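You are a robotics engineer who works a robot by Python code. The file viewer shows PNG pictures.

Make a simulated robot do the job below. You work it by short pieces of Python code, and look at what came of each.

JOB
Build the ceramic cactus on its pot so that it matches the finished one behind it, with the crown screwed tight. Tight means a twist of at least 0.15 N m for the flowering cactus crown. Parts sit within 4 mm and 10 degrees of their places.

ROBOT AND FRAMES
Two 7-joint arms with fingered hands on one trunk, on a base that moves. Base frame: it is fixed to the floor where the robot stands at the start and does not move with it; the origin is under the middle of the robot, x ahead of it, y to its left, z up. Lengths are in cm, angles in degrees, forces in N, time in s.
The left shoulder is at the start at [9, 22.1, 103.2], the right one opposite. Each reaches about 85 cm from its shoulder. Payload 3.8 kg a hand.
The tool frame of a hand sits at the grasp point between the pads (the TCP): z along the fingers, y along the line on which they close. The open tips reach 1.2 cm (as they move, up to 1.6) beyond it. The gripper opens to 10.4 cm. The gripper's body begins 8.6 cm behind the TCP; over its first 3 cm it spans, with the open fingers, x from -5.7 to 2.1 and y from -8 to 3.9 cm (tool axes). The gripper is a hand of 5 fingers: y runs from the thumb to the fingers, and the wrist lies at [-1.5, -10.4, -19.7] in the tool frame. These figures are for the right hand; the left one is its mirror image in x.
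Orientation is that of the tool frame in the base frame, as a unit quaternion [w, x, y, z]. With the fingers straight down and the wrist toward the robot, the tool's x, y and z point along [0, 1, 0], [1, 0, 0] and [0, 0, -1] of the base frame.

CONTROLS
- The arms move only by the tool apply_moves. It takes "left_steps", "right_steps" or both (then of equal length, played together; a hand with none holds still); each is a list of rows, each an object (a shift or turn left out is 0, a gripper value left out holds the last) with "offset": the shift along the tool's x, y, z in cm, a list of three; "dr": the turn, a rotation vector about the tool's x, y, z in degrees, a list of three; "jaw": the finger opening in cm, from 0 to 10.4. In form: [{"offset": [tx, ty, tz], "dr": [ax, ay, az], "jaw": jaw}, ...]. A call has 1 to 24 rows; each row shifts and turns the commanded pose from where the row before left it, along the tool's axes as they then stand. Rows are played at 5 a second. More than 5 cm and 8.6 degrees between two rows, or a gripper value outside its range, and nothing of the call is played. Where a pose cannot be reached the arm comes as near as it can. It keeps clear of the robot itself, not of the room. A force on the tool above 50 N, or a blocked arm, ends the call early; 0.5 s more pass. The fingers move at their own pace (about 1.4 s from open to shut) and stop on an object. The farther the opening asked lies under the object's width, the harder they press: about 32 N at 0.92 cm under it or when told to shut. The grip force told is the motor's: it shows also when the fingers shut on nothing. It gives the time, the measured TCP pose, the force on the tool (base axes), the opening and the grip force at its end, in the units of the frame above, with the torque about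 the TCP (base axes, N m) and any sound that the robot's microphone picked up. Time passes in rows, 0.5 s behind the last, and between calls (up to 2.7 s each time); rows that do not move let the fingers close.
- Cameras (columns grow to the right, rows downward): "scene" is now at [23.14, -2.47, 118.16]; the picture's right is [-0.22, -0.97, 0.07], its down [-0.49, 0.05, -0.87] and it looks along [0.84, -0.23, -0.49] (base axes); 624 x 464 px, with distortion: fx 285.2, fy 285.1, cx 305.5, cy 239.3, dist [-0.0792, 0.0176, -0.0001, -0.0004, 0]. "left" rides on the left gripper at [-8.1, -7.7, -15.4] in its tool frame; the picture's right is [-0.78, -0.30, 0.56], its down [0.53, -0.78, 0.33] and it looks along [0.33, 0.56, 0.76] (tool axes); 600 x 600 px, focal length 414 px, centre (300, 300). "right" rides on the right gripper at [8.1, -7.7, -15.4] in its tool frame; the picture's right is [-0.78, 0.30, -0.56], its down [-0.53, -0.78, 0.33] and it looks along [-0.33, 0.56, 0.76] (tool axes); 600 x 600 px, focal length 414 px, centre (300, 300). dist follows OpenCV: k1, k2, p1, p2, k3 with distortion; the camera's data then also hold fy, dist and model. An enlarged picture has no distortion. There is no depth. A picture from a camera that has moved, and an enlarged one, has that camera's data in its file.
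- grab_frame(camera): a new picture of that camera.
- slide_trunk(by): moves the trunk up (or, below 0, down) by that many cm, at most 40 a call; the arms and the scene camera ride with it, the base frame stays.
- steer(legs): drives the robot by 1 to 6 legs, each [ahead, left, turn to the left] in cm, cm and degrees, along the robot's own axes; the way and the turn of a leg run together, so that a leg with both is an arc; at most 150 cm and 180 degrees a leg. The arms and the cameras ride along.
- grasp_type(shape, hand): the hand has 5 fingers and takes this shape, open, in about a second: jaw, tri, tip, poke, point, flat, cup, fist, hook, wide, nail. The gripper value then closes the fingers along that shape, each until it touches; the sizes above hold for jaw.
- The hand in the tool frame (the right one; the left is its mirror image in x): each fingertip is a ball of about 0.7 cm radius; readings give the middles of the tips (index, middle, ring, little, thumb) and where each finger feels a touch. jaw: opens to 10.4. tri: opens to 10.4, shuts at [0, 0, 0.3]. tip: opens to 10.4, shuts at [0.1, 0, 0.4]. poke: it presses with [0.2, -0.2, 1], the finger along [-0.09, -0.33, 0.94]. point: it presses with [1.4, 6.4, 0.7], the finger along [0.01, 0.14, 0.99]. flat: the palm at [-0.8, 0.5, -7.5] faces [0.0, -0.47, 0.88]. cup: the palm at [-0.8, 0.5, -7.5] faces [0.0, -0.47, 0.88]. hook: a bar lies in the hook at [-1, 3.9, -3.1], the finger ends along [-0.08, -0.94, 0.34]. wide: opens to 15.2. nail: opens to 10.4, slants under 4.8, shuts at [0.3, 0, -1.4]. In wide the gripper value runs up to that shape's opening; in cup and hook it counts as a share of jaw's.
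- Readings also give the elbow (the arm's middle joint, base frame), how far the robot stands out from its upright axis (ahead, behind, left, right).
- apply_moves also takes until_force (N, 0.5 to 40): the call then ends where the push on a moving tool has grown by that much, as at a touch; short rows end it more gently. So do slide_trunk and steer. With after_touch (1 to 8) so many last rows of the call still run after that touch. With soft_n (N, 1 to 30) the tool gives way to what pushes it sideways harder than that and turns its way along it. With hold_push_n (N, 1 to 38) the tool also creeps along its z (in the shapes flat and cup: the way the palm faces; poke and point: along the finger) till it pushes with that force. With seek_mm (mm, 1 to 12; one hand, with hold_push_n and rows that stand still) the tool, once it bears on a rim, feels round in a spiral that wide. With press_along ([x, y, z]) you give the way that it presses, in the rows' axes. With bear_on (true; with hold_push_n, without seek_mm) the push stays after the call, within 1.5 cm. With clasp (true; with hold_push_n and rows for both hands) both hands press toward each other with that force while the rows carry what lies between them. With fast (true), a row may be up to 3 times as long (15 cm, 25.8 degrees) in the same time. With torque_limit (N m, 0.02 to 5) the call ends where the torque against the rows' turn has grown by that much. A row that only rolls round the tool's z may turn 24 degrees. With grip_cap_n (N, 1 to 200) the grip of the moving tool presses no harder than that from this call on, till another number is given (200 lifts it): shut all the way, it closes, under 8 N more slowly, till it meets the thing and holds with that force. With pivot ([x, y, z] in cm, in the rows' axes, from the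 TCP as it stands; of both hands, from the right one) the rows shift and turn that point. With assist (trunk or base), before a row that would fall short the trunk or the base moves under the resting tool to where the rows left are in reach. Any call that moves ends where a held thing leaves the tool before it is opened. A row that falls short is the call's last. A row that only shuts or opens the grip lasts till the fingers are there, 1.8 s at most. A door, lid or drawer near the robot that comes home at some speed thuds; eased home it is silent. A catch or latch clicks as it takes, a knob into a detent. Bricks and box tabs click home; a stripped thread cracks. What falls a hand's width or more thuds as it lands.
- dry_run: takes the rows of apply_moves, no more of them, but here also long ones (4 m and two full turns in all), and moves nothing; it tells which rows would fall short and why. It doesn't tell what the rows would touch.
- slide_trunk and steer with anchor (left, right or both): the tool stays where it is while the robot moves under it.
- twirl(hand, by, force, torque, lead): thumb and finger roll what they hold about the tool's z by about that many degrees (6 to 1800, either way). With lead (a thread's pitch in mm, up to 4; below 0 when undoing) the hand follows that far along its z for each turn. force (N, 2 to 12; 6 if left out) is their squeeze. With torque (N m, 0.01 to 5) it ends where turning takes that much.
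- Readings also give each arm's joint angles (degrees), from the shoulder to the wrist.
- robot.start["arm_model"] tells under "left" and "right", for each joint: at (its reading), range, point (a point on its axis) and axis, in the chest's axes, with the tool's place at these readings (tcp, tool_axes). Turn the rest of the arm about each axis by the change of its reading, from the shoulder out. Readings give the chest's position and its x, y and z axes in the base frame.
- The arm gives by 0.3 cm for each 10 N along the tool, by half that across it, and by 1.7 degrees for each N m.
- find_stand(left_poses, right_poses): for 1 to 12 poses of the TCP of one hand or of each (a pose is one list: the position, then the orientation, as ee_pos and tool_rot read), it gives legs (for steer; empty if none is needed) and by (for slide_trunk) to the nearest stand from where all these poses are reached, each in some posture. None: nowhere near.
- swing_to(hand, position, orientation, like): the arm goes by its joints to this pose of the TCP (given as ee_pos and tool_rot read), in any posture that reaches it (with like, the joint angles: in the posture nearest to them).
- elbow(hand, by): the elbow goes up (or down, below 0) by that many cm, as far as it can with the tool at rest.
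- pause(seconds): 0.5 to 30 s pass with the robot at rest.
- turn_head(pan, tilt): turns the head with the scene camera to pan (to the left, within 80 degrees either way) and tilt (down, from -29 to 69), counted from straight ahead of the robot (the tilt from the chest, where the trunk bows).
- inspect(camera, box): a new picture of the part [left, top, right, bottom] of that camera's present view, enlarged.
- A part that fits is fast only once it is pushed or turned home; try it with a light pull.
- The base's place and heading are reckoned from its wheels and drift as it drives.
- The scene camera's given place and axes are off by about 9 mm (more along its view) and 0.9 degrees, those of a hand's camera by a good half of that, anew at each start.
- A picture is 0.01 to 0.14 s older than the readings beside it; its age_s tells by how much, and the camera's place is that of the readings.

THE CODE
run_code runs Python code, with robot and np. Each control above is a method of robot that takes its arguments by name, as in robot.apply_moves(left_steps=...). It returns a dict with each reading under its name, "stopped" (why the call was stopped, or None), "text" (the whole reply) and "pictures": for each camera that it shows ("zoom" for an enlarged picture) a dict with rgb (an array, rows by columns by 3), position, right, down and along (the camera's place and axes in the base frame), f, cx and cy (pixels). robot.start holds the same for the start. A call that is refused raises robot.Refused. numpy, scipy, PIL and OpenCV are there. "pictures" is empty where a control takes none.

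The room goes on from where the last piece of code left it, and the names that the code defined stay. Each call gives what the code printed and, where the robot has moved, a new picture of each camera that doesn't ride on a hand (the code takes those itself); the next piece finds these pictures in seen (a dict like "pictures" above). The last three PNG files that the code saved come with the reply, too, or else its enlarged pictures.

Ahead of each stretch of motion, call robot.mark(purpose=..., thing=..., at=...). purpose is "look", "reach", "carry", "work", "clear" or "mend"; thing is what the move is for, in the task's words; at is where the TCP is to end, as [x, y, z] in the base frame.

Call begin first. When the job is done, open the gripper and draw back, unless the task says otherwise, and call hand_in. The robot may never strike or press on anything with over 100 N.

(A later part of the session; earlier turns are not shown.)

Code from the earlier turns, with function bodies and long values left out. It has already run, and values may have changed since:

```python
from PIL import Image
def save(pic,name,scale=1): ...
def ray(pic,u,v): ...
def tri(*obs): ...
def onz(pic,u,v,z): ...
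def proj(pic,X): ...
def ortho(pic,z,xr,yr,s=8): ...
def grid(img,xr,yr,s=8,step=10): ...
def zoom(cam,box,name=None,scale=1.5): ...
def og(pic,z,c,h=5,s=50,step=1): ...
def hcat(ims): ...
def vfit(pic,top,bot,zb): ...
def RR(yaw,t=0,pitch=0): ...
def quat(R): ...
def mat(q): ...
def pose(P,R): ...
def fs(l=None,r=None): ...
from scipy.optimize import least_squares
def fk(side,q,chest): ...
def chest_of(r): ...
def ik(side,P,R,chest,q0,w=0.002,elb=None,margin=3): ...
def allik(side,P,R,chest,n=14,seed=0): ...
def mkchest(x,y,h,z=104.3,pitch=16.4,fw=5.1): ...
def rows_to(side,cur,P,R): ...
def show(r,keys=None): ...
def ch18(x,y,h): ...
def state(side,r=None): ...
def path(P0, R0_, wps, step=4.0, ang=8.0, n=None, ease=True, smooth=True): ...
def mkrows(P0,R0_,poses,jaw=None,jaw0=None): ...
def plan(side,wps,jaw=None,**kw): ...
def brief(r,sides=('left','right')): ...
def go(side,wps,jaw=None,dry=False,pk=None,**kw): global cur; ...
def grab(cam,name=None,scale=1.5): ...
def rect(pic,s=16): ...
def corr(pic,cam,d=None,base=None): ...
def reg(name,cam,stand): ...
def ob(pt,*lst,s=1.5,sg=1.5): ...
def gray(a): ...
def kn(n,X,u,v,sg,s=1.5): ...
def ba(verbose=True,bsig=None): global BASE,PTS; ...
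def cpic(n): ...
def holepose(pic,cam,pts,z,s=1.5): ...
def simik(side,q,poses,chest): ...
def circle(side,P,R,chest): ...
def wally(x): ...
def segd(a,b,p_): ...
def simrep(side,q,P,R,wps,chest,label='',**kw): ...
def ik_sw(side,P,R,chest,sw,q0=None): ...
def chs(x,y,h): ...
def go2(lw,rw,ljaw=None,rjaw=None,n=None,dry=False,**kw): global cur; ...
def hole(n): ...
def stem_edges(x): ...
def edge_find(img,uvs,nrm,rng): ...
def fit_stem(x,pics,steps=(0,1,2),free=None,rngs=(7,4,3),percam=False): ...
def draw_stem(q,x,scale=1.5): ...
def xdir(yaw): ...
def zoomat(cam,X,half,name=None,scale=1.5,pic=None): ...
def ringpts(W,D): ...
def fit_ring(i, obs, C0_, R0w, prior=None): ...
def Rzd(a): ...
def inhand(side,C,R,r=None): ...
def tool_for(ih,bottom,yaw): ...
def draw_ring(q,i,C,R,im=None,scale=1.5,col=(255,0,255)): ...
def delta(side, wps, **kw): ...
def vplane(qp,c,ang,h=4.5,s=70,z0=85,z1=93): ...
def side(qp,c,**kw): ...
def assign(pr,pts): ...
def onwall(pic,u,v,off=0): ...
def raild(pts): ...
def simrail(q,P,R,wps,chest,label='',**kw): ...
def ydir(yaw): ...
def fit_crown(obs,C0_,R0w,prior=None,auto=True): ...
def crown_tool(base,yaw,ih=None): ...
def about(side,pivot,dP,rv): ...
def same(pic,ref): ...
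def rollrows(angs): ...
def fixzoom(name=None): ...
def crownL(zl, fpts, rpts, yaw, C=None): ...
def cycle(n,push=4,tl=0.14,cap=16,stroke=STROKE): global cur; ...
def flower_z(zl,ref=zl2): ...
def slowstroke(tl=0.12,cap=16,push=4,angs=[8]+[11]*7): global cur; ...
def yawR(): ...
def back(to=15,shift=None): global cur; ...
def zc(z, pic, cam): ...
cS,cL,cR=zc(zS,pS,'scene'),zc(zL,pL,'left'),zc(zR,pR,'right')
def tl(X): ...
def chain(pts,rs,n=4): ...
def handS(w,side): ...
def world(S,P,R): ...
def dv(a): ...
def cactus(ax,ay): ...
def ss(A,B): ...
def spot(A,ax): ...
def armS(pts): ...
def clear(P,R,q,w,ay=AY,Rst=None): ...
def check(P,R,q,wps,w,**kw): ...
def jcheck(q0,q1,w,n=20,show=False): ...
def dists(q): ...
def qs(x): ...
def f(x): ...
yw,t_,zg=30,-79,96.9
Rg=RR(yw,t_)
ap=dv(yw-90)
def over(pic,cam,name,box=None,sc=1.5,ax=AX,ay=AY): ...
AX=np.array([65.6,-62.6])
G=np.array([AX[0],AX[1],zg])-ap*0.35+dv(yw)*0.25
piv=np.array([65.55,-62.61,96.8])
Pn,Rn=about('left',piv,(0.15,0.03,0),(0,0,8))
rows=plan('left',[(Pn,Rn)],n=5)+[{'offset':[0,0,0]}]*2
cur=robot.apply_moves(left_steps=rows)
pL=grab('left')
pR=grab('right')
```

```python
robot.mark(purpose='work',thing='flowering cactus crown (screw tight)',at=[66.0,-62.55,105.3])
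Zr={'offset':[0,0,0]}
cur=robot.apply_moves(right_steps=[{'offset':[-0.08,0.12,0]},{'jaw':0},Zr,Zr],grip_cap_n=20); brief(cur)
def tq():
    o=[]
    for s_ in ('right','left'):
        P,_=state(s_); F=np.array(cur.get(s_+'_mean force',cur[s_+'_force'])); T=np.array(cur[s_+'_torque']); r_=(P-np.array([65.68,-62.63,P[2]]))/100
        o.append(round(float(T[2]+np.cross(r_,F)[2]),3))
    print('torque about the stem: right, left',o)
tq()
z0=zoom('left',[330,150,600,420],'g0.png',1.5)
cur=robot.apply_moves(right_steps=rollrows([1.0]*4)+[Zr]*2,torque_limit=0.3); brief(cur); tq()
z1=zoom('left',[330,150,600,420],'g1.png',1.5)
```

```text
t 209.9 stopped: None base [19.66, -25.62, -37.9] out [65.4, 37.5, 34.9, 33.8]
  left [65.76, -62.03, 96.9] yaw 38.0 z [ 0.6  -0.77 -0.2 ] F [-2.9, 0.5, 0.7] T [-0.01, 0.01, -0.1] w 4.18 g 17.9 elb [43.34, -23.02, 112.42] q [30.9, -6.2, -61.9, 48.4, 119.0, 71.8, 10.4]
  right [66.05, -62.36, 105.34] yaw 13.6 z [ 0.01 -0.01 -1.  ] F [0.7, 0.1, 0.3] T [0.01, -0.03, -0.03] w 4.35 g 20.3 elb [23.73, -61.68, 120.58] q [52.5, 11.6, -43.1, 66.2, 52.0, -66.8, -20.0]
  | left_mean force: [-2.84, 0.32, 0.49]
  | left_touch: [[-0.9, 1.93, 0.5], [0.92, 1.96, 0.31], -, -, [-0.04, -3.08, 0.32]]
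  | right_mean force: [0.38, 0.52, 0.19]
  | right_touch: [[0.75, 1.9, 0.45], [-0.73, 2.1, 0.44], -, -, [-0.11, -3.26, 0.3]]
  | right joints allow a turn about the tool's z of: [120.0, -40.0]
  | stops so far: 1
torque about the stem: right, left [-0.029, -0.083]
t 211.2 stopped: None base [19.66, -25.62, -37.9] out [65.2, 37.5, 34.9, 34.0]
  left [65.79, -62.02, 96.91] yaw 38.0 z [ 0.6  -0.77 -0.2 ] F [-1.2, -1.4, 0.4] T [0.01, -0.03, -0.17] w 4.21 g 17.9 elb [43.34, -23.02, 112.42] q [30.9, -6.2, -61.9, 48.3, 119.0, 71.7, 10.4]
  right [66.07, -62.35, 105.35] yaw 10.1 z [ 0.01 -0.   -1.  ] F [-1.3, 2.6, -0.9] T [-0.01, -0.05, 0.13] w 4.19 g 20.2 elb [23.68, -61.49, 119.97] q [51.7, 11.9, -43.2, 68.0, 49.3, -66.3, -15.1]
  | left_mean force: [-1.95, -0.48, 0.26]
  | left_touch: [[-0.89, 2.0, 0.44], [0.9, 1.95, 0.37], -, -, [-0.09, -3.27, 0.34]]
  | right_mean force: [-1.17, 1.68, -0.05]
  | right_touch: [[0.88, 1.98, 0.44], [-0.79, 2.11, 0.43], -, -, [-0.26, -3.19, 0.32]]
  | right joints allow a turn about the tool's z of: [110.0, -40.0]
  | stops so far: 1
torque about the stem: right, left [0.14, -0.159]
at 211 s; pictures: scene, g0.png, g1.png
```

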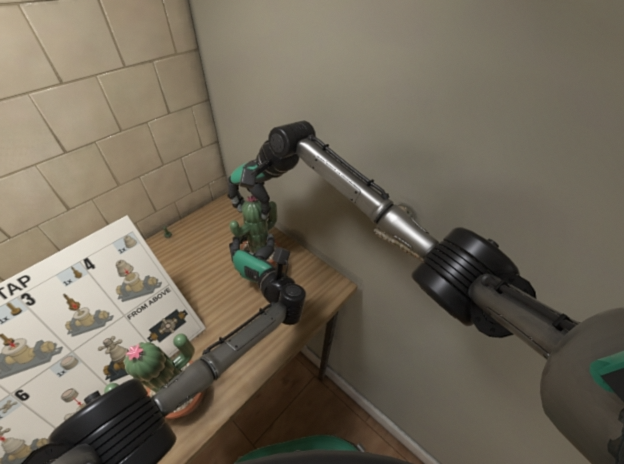

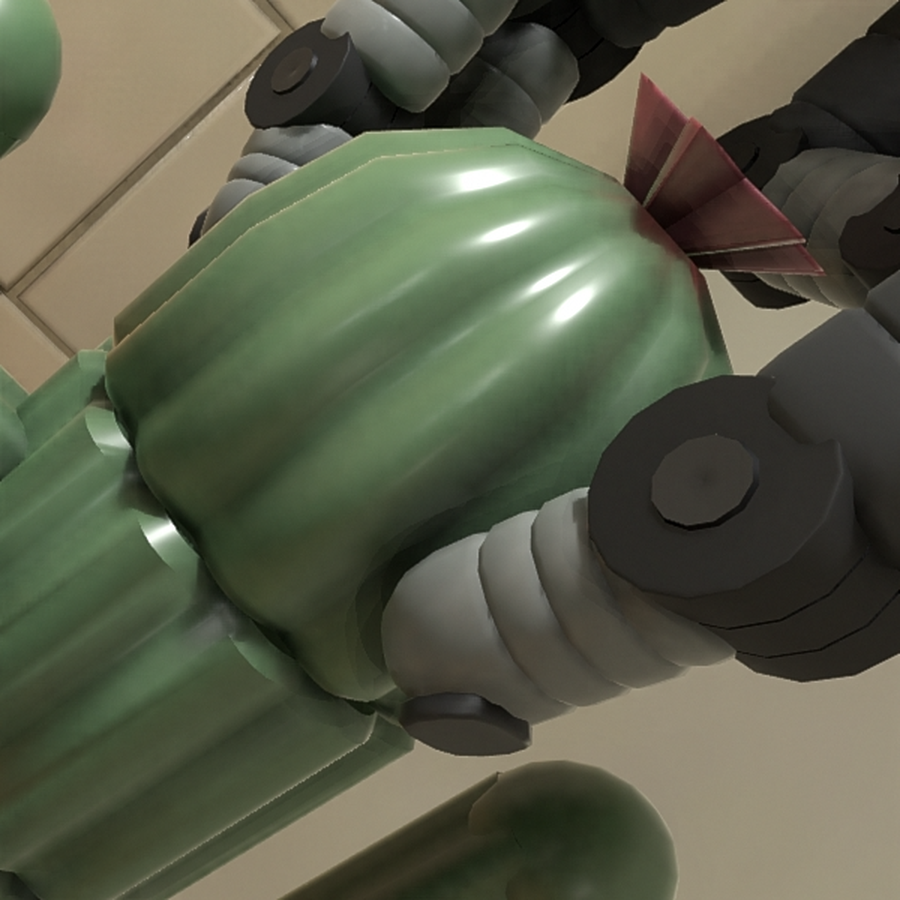

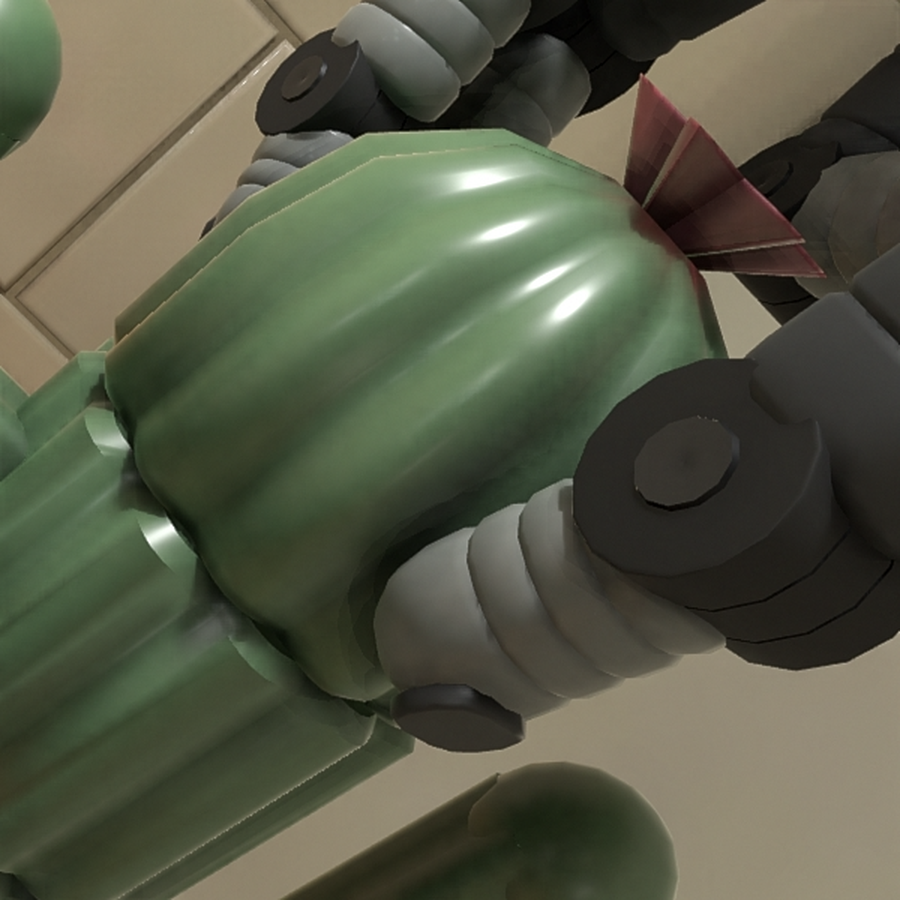

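```python
cur=robot.apply_moves(right_steps=rollrows([1.0]*3)+[Zr]*2,torque_limit=0.18); brief(cur); tq()
z2=zoom('left',[330,150,600,420],'g2.png',1.5)
```

```text
t 212.3 stopped: None base [19.66, -25.62, -37.9] out [65.2, 37.5, 34.9, 34.0]
  left [65.8, -62.02, 96.91] yaw 38.0 z [ 0.6  -0.77 -0.2 ] F [-0.7, -0.3, 1.3] T [-0.01, 0.0, -0.17] w 4.21 g 18.0 elb [43.34, -23.02, 112.42] q [30.9, -6.2, -61.9, 48.3, 119.0, 71.7, 10.4]
  right [66.01, -62.54, 105.4] yaw 7.2 z [ 0.01 -0.   -1.  ] F [-0.9, 2.6, 0.9] T [0.01, 0.0, 0.18] w 4.16 g 19.7 elb [23.21, -61.5, 119.94] q [51.3, 11.9, -43.4, 69.0, 46.9, -66.1, -11.2]
  | left_mean force: [-1.46, -1.02, 0.26]
  | left_touch: [[-0.9, 2.02, 0.32], [0.88, 2.05, 0.34], -, -, [0.01, -3.08, 0.3]]
  | right_mean force: [-1.99, 2.32, -0.17]
  | right_touch: [[0.84, 2.0, 0.37], [-0.81, 2.11, 0.5], -, -, [-0.09, -3.1, 0.31]]
  | right joints allow a turn about the tool's z of: [110.0, -40.0]
  | stops so far: 1
torque about the stem: right, left [0.189, -0.162]
at 212 s; pictures: scene, g2.png
```

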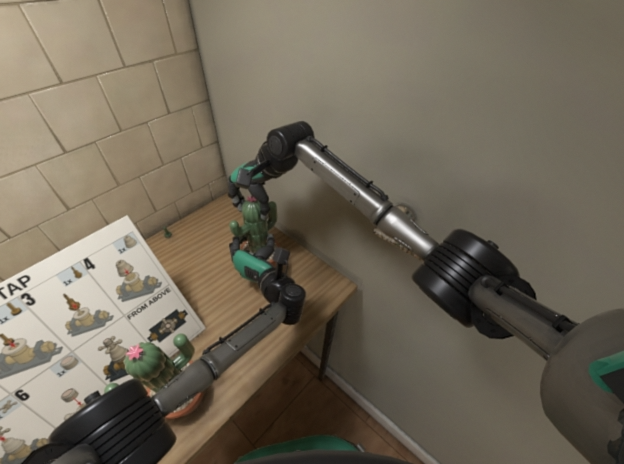

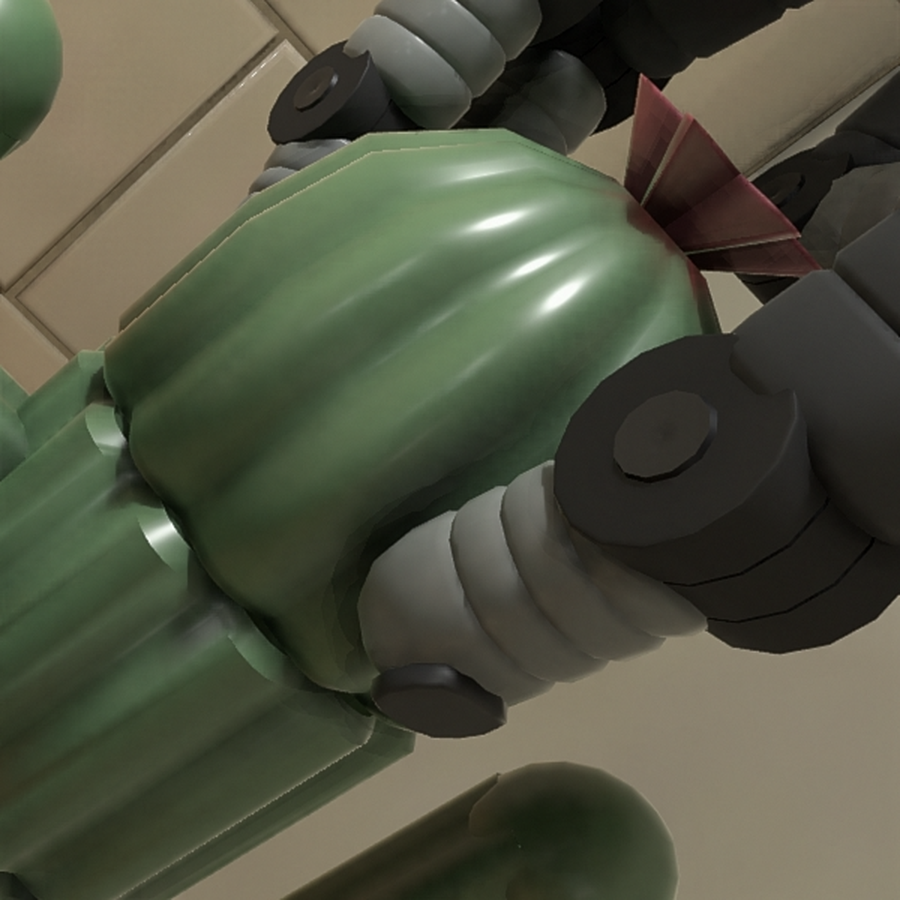

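```python
cur=robot.apply_moves(right_steps=rollrows([1.25]*5)+[Zr]*2,torque_limit=0.12); brief(cur); tq()
r=robot.grab_frame(camera='left'); print([k_ for k_ in r], r.get('right_torque'))
z3=zoom('left',[330,150,600,420],'g3.png',1.5)
```

```text
t 213.9 stopped: None base [19.66, -25.62, -37.9] out [65.0, 37.5, 34.9, 34.1]
  left [65.81, -62.02, 96.9] yaw 37.8 z [ 0.6  -0.78 -0.19] F [-2.3, -0.2, 1.0] T [0.0, -0.02, -0.19] w 4.24 g 18.3 elb [43.34, -23.02, 112.42] q [30.9, -6.1, -62.0, 48.5, 119.0, 71.7, 10.4]
  right [65.96, -62.56, 105.42] yaw 0.9 z [ 0.01 -0.01 -1.  ] F [2.6, 1.3, -0.5] T [-0.01, -0.11, 0.2] w 4.09 g 20.2 elb [23.02, -61.13, 119.31] q [50.1, 12.2, -43.7, 71.8, 41.6, -66.5, -2.6]
  | left_mean force: [-2.18, -0.16, 1.43]
  | left_touch: [[-0.88, 1.96, 0.42], [0.84, 2.07, 0.41], -, -, [0.04, -3.23, 0.3]]
  | right_mean force: [1.8, 1.5, 0.0]
  | right_touch: [[0.79, 1.98, 0.43], [-0.78, 2.1, 0.47], -, -, [-0.18, -3.23, 0.35]]
  | right joints allow a turn about the tool's z of: [100.0, -50.0]
  | stops so far: 1
torque about the stem: right, left [0.203, -0.177]
['stopped', 'text', 'taken', 'pictures'] None
at 214 s; pictures: scene, g3.png
```

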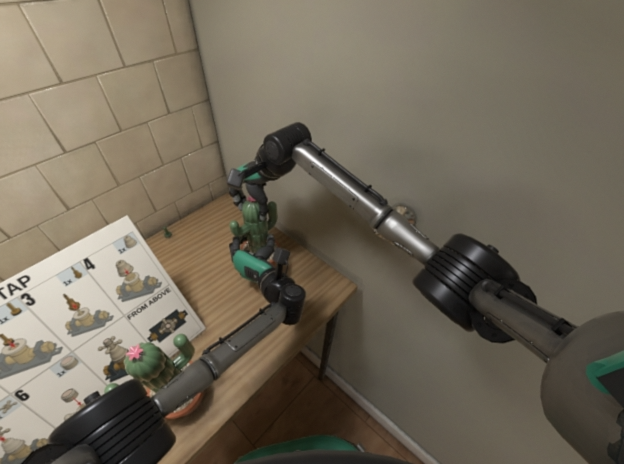

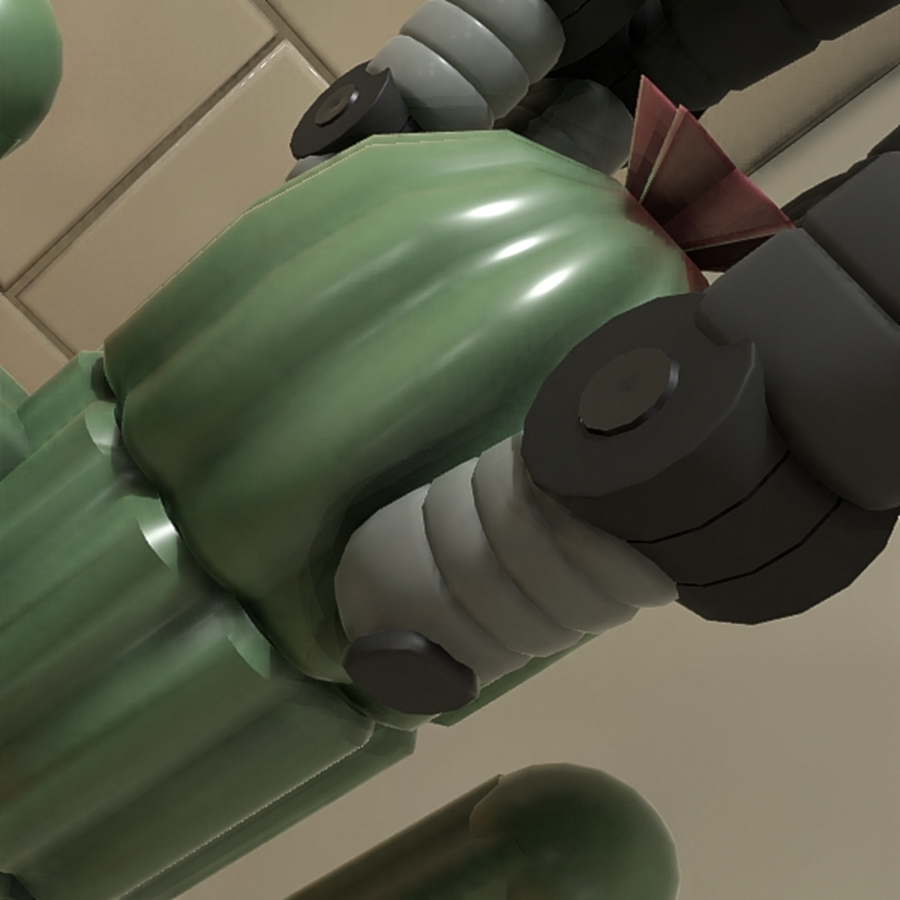

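```python
pS=seen['scene']
zm=zoomat('scene',[53.8,-28.7,105],32,'h0.png',1.5,pS); zm=zc(zm,pS,'scene')
pR=grab('right'); zr=zoomat('right',[65.6,-62.2,105],100,'h1.png',1.5,pR); zr=zc(zr,pR,'right')
Image.open('a_L.png').crop((680,620,900,900)).resize((880,1120),Image.LANCZOS).save('h2.png')
k=1/1.5
F0=onz(cR,775*k,422*k,108.9)
for u,v in [(745,338),(808,345),(846,422),(756,503),(710,412)]:
    d=onz(cR,u*k,v*k,109.2); print(d.round(2),end=' ')
Pp=np.array([onz(cR,u*k,v*k,109.2) for u,v in [(745,338),(808,345),(846,422),(756,503),(710,412)]])
s=least_squares(lambda x:np.hypot(Pp[:,0]-x[0],Pp[:,1]-x[1])-x[2],[65.2,-62.2,1]); print(s.x, np.degrees(np.arctan2(Pp[:,1]-s.x[1],Pp[:,0]-s.x[0])).round(0))
```

```text
[ 65.59 -61.09 109.2 ] [ 66.21 -61.89 109.2 ] [ 65.79 -62.87 109.2 ] [ 64.06 -62.26 109.2 ] [ 64.5  -61.18 109.2 ] [ 65.12 -62.05   1.07] [  64.    8.  -51. -169.  126.]
at 214 s; pictures: h0.png, h1.png, h2.png
```

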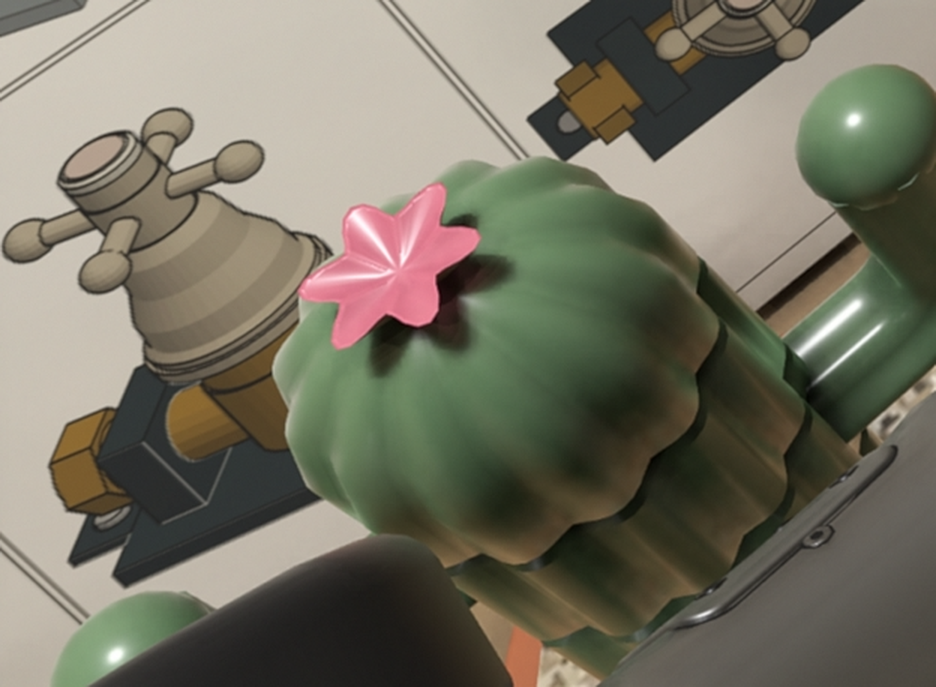

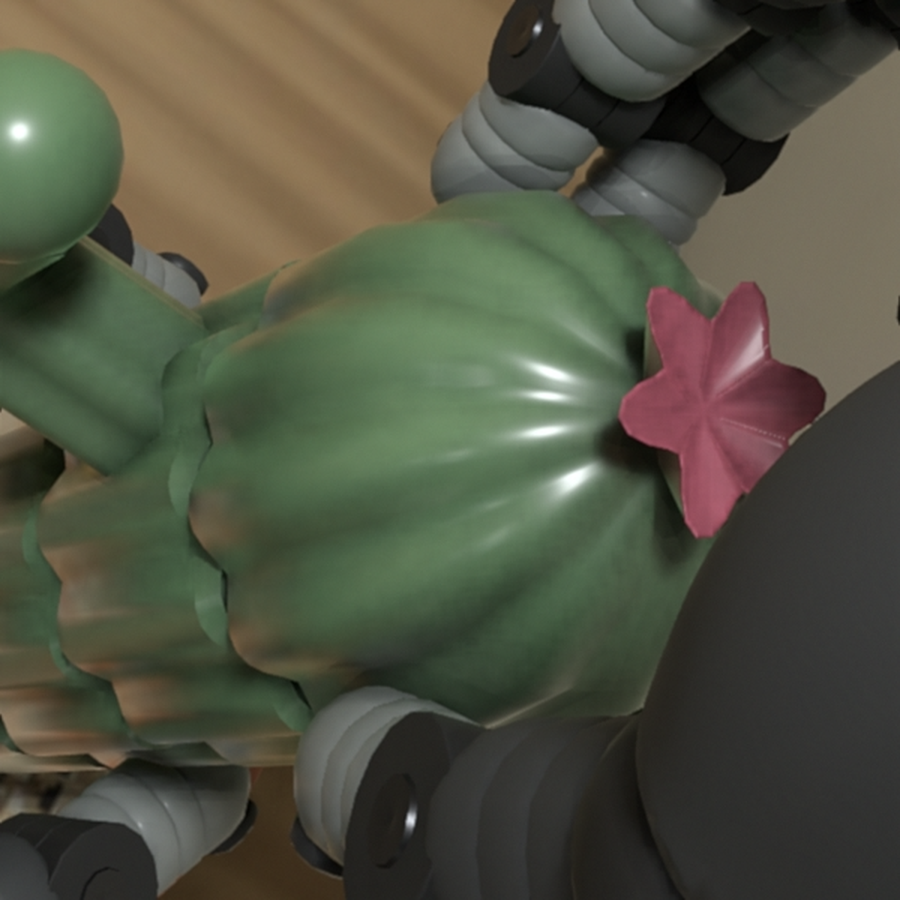

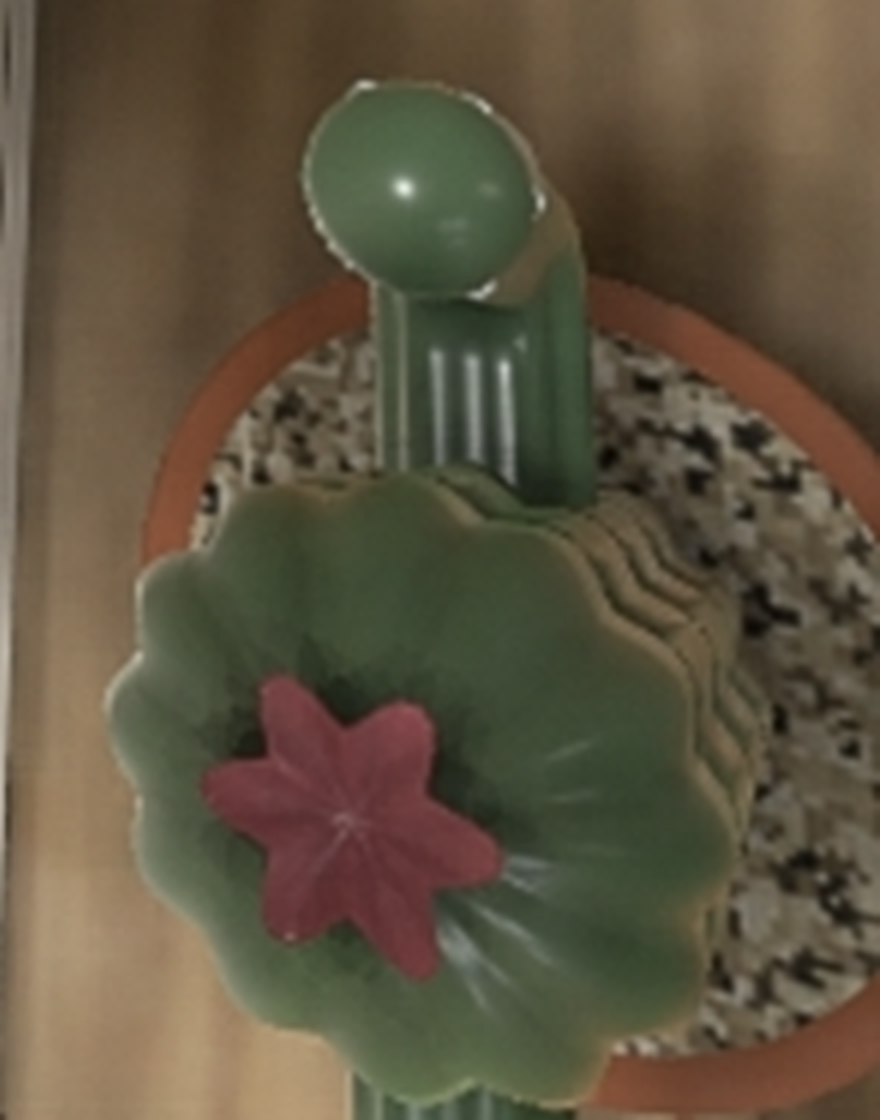

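```python
def petal(c,pp,z=109.0):
    Pp=np.array([onz(c,u*k,v*k,z) for u,v in pp])
    s=least_squares(lambda x:np.hypot(Pp[:,0]-x[0],Pp[:,1]-x[1])-x[2],[*Pp.mean(0)[:2],1]); a=np.degrees(np.arctan2(Pp[:,1]-s.x[1],Pp[:,0]-s.x[0])); a6=(a+30)%60-30
    print(s.x.round(2),a6.round(0),a6.mean().round(1)); return s.x
fo=petal(zr,[(657,289),(752,282),(825,398),(703,536),(620,412)],108.6)
b=onz(zr,15*k,155*k,104.3); print('ours: short arm',b,np.degrees(np.arctan2(b[1]-fo[1],b[0]-fo[0])))
fm=petal(zm,[(300,291),(357,206),(440,184),(479,236),(423,326),(340,347)],108.6)
b=onz(zm,868*k,135*k,103.0); print('model: long arm',b,np.degrees(np.arctan2(b[1]-fm[1],b[0]-fm[0])))
# ribs at the crown's foot and at the top ring's upper edge
for nm,pp in [('crown',[(203,378),(190,508),(238,650)]),('ring3 top',[(165,362),(170,490),(200,620),(285,720)]),('ring3 foot',[(42,540),(58,630),(120,710)])]:
    z=99.3 if 'foot' in nm else 103.3
    Pp=np.array([onz(zr,u*k,v*k,z) for u,v in pp]); print(nm,np.degrees(np.arctan2(Pp[:,1]+62.6,Pp[:,0]-65.7)).round(0),np.hypot(Pp[:,1]+62.6,Pp[:,0]-65.7).round(2))
```

```text
[ 65.72 -62.72   1.17] [1. 4. 0. 5. 1.] 2.2
ours: short arm [ 66.2  -57.14 104.3 ] 85.09856564455325
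[ 53.38 -28.76   1.16] [-1. -5. -1.  1. -6. -1.] -2.2
model: long arm [ 53.25 -34.33 103.  ] -91.27865535683624
crown [ 92. 122. 157.] [2.48 2.43 2.5 ]
ring3 top [ 93. 118. 146. 175.] [2.93 2.63 2.66 2.68]
ring3 foot [120. 144. 171.] [2.41 2.47 2.49]
at 214 s; pictures: none, as the robot has not moved
```

```python
cur=robot.apply_moves(right_steps=rollrows([1.4]*6)+[Zr]*2,torque_limit=0.14); brief(cur); tq()
for i in range(2):
    cur=robot.pause(seconds=0.5); print(cur['right_torque'],cur['left_torque']); tq()
z4=zoom('left',[330,150,600,420],'g4.png',1.5)
pR=grab('right'); zr=zoomat('right',[65.6,-62.2,105],100,'h1.png',1.5,pR); zr=zc(zr,pR,'right')
```

```text
t 215.5 stopped: None base [19.66, -25.62, -37.9] out [65.4, 37.5, 34.9, 33.8]
  left [65.81, -62.02, 96.89] yaw 37.8 z [ 0.6  -0.78 -0.19] F [-1.7, -1.1, 0.8] T [-0.08, 0.02, -0.19] w 4.23 g 18.1 elb [43.34, -23.02, 112.42] q [30.9, -6.1, -61.9, 48.6, 119.0, 71.7, 10.4]
  right [65.95, -62.69, 105.47] yaw -7.5 z [ 0.01 -0.   -1.  ] F [0.3, 0.0, -0.8] T [-0.05, -0.07, 0.17] w 4.06 g 19.8 elb [23.11, -60.99, 118.77] q [49.0, 11.7, -44.0, 73.9, 34.8, -67.5, 8.0]
  | left_mean force: [-2.29, -0.15, 1.23]
  | left_touch: [[-0.85, 1.97, 0.48], [0.93, 2.03, 0.34], -, -, [-0.01, -3.13, 0.29]]
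  | right_mean force: [0.31, 0.54, -0.34]
  | right_touch: [[0.87, 1.95, 0.52], [-0.84, 2.19, 0.49], -, -, [-0.08, -3.2, 0.28]]
  | right joints allow a turn about the tool's z of: [100.0, -60.0]
  | stops so far: 1
torque about the stem: right, left [0.172, -0.176]
[-0.02, -0.14, 0.18] [-0.05, 0.02, -0.19]
torque about the stem: right, left [0.181, -0.178]
[0.0, -0.1, 0.16] [-0.01, 0.03, -0.17]
torque about the stem: right, left [0.161, -0.155]
at 217 s; pictures: scene, g4.png, h1.png
```

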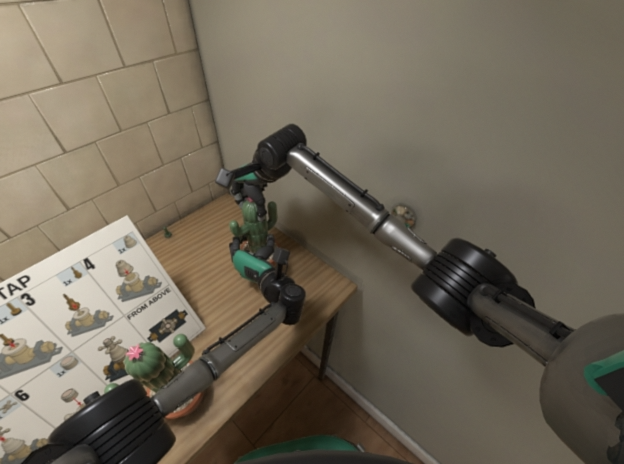

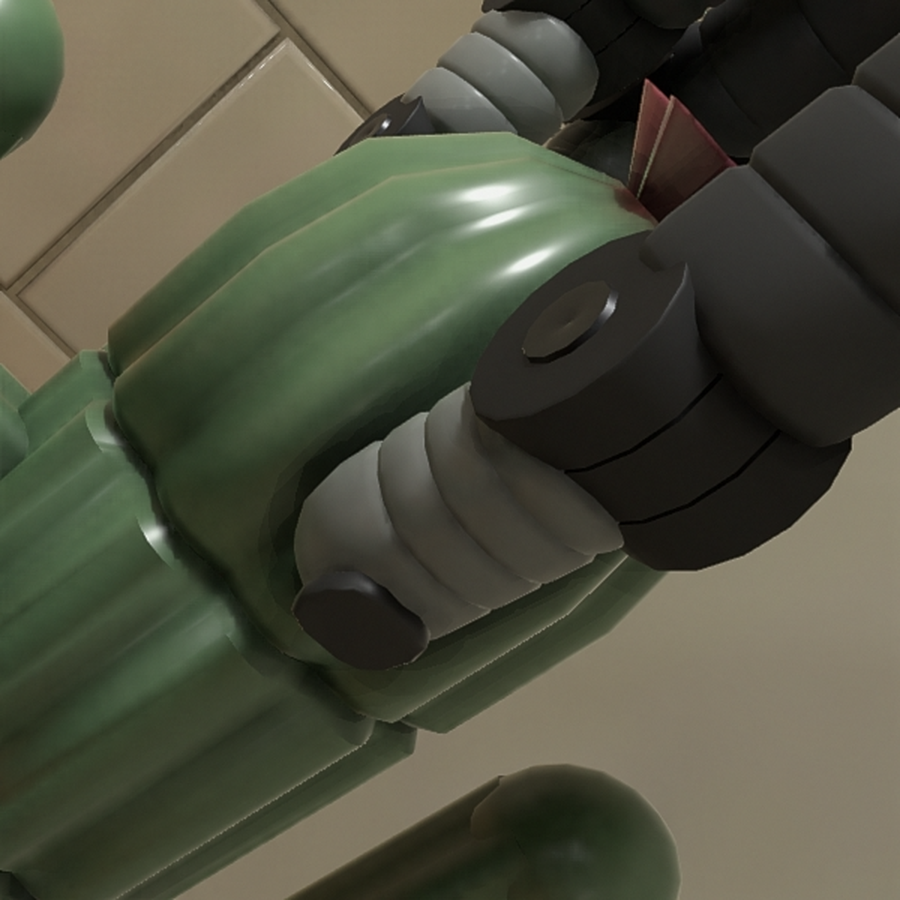

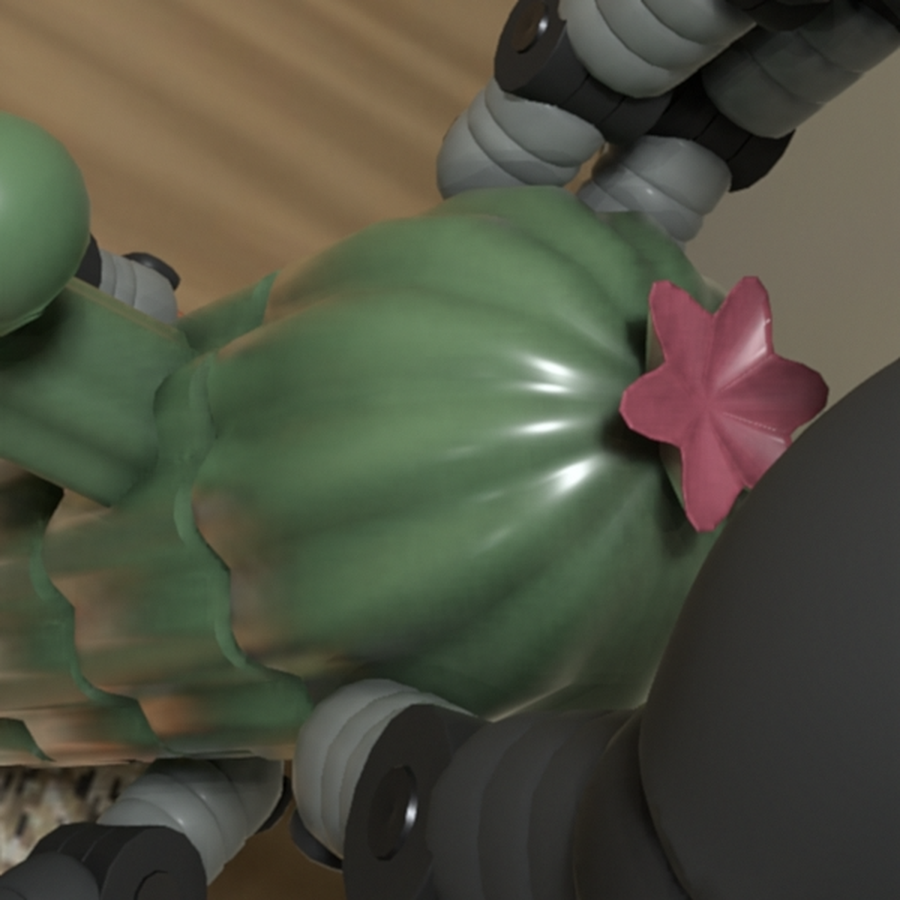

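```python
pL2=grab('left')
a=pL['rgb'][440:600,60:320]; b=pL2['rgb'][440:600,60:320]
save(np.vstack([a,b]),'i0.png',4)
a=pL['rgb'][330:420,150:270]; b=pL2['rgb'][330:420,150:270]
save(np.vstack([a,b]),'i1.png',6)
save(pL2,'i2.png',1.5)
```

```text
at 217 s; pictures: i0.png, i1.png, i2.png
```

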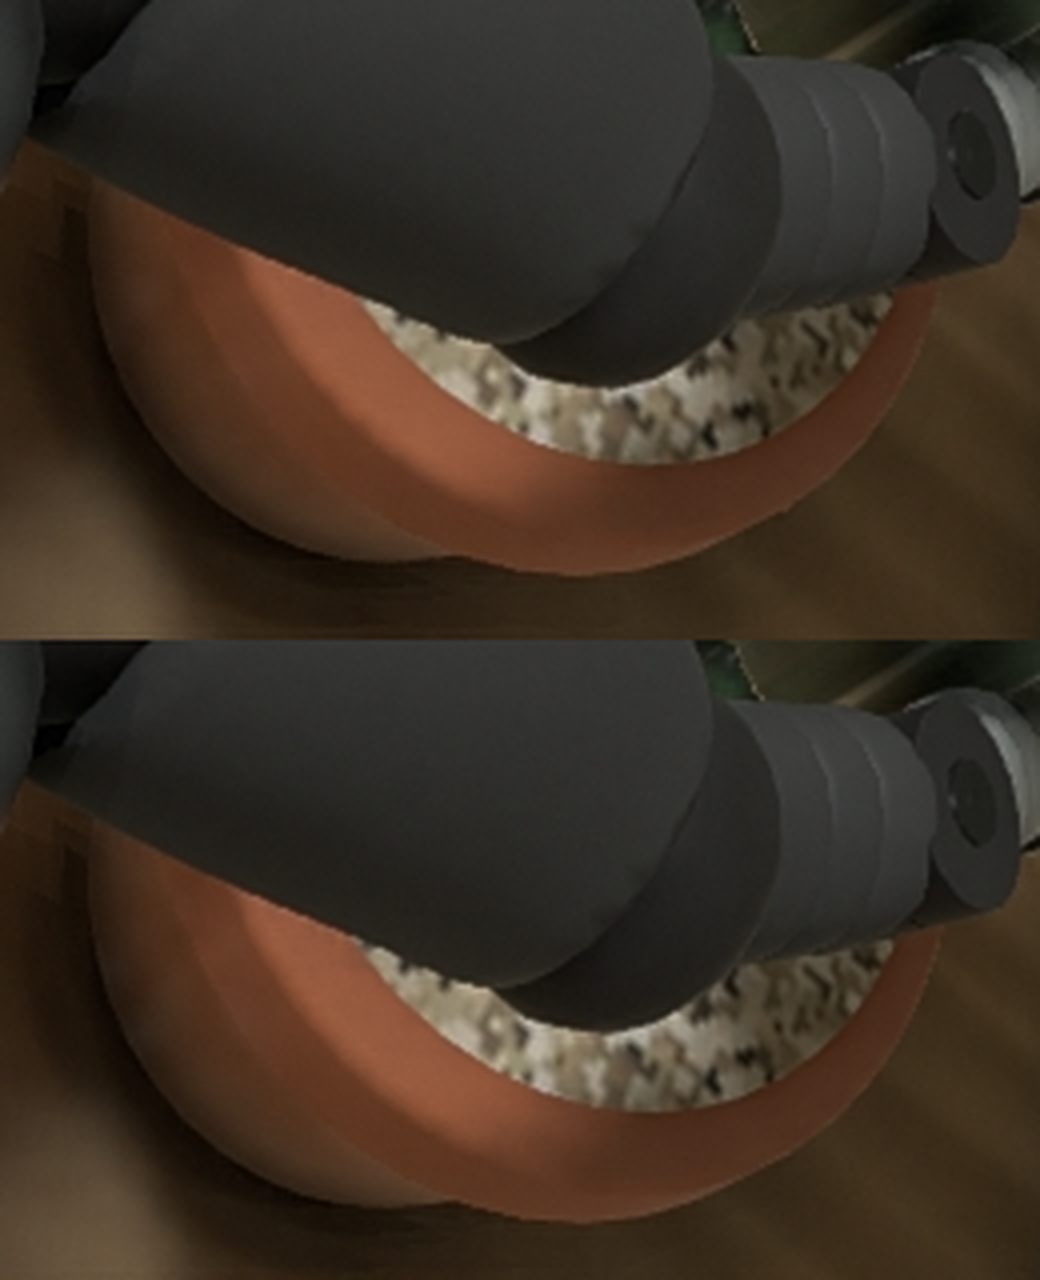

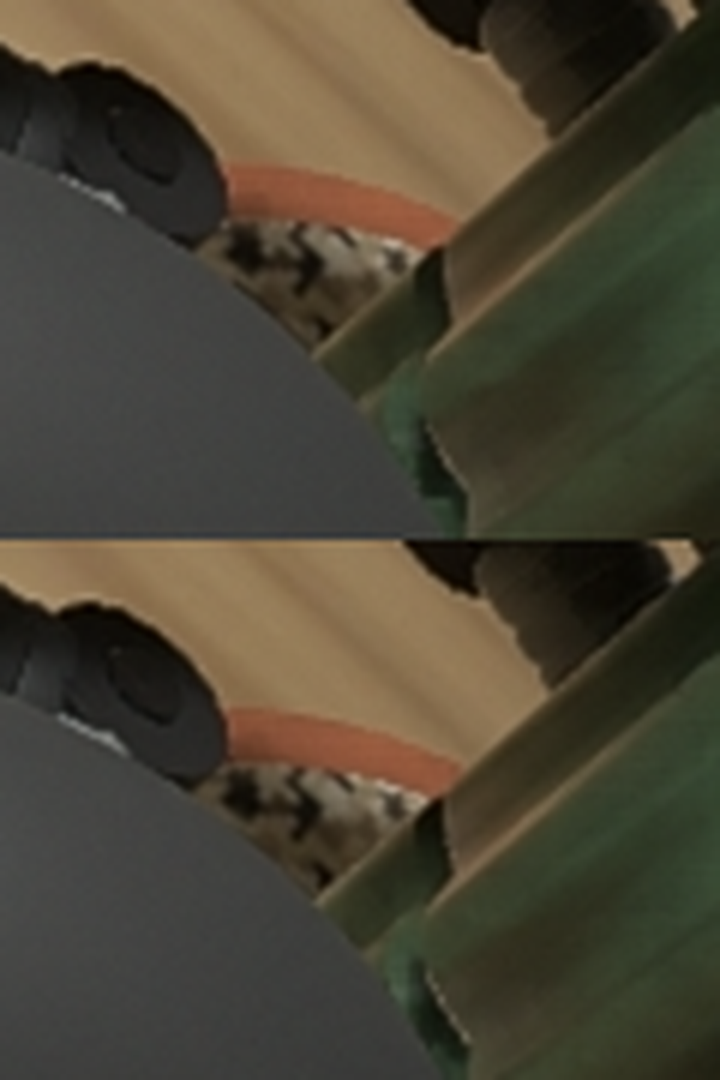

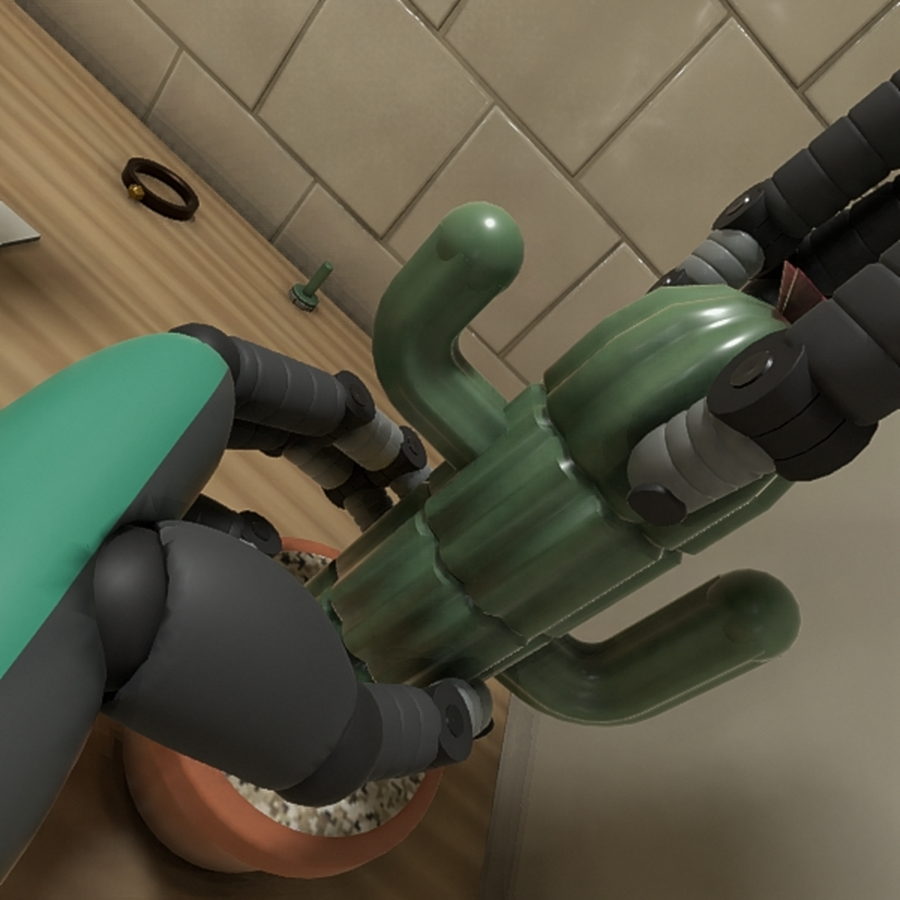

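```python
print(cur['text'][-400:])
cur=robot.apply_moves(right_steps=rollrows([1.5]+[2.0]*13+[1.5,1.0])+[Zr]*2,torque_limit=0.11); brief(cur); tq()
cur=robot.pause(seconds=0.5); print(cur['right_torque'],cur['left_torque']); tq()
z5=zoom('left',[330,150,600,420],'g5.png',1.5)
pR=grab('right'); zr=zoomat('right',[65.6,-62.2,105],100,'h1.png',1.5,pR); zr=zc(zr,pR,'right')
```

```text
right_joint angles: [49.0, 11.7, -44.0, 73.9, 34.8, -67.5, 8.0]
right_elbow: [23.11, -60.99, 118.77]
trunk travel left (down, up): [-43.3, 2.3]
robot x, y, heading: [19.66, -25.62, -37.9]
stands out: [65.4, 37.5, 34.9, 33.8]
chest position: [17.58, -23.68, 136.35]
chest axes: [[0.7893, -0.614, -0.0019], [0.614, 0.7893, 0.0001], [0.0014, -0.0013, 1.0]]
head pan, tilt: [-12.0, 47.9]
stops so far: 1
t 220.1 stopped: stopped in row 9 (right hand): the torque grew by the amount asked; the commanded pose is now the measured one base [19.66, -25.62, -37.9] out [65.7, 37.5, 34.9, 32.7]
  left [65.81, -62.03, 96.86] yaw 37.5 z [ 0.6  -0.78 -0.2 ] F [-1.6, -0.5, 1.7] T [-0.02, -0.01, -0.19] w 4.23 g 18.0 elb [43.4, -22.77, 112.24] q [30.8, -5.6, -62.1, 49.0, 119.0, 71.3, 10.3]
  right [66.07, -62.79, 105.43] yaw -22.3 z [ 0.01 -0.01 -1.  ] F [1.3, -1.0, 0.4] T [-0.04, -0.05, 0.22] w 4.06 g 20.0 elb [23.54, -59.9, 117.9] q [47.6, 9.8, -44.7, 76.3, 22.2, -71.6, 25.8]
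  | left_touch: [[-0.91, 2.02, 0.33], [0.92, 2.0, 0.34], -, -, [0.0, -3.11, 0.25]]
  | right_touch: [[0.82, 1.95, 0.54], [-0.76, 2.18, 0.47], -, -, [-0.01, -3.15, 0.33]]
  | right joints allow a turn about the tool's z of: [80.0, -70.0]
  | stops so far: 1
  | stopped in row 9 (right hand): the torque grew by the amount asked; the commanded pose is now the measured one
torque about the stem: right, left [0.218, -0.181]
[-0.06, -0.06, 0.2] [-0.02, 0.01, -0.19]
torque about the stem: right, left [0.196, -0.184]
at 221 s; pictures: scene, g5.png, h1.png
```

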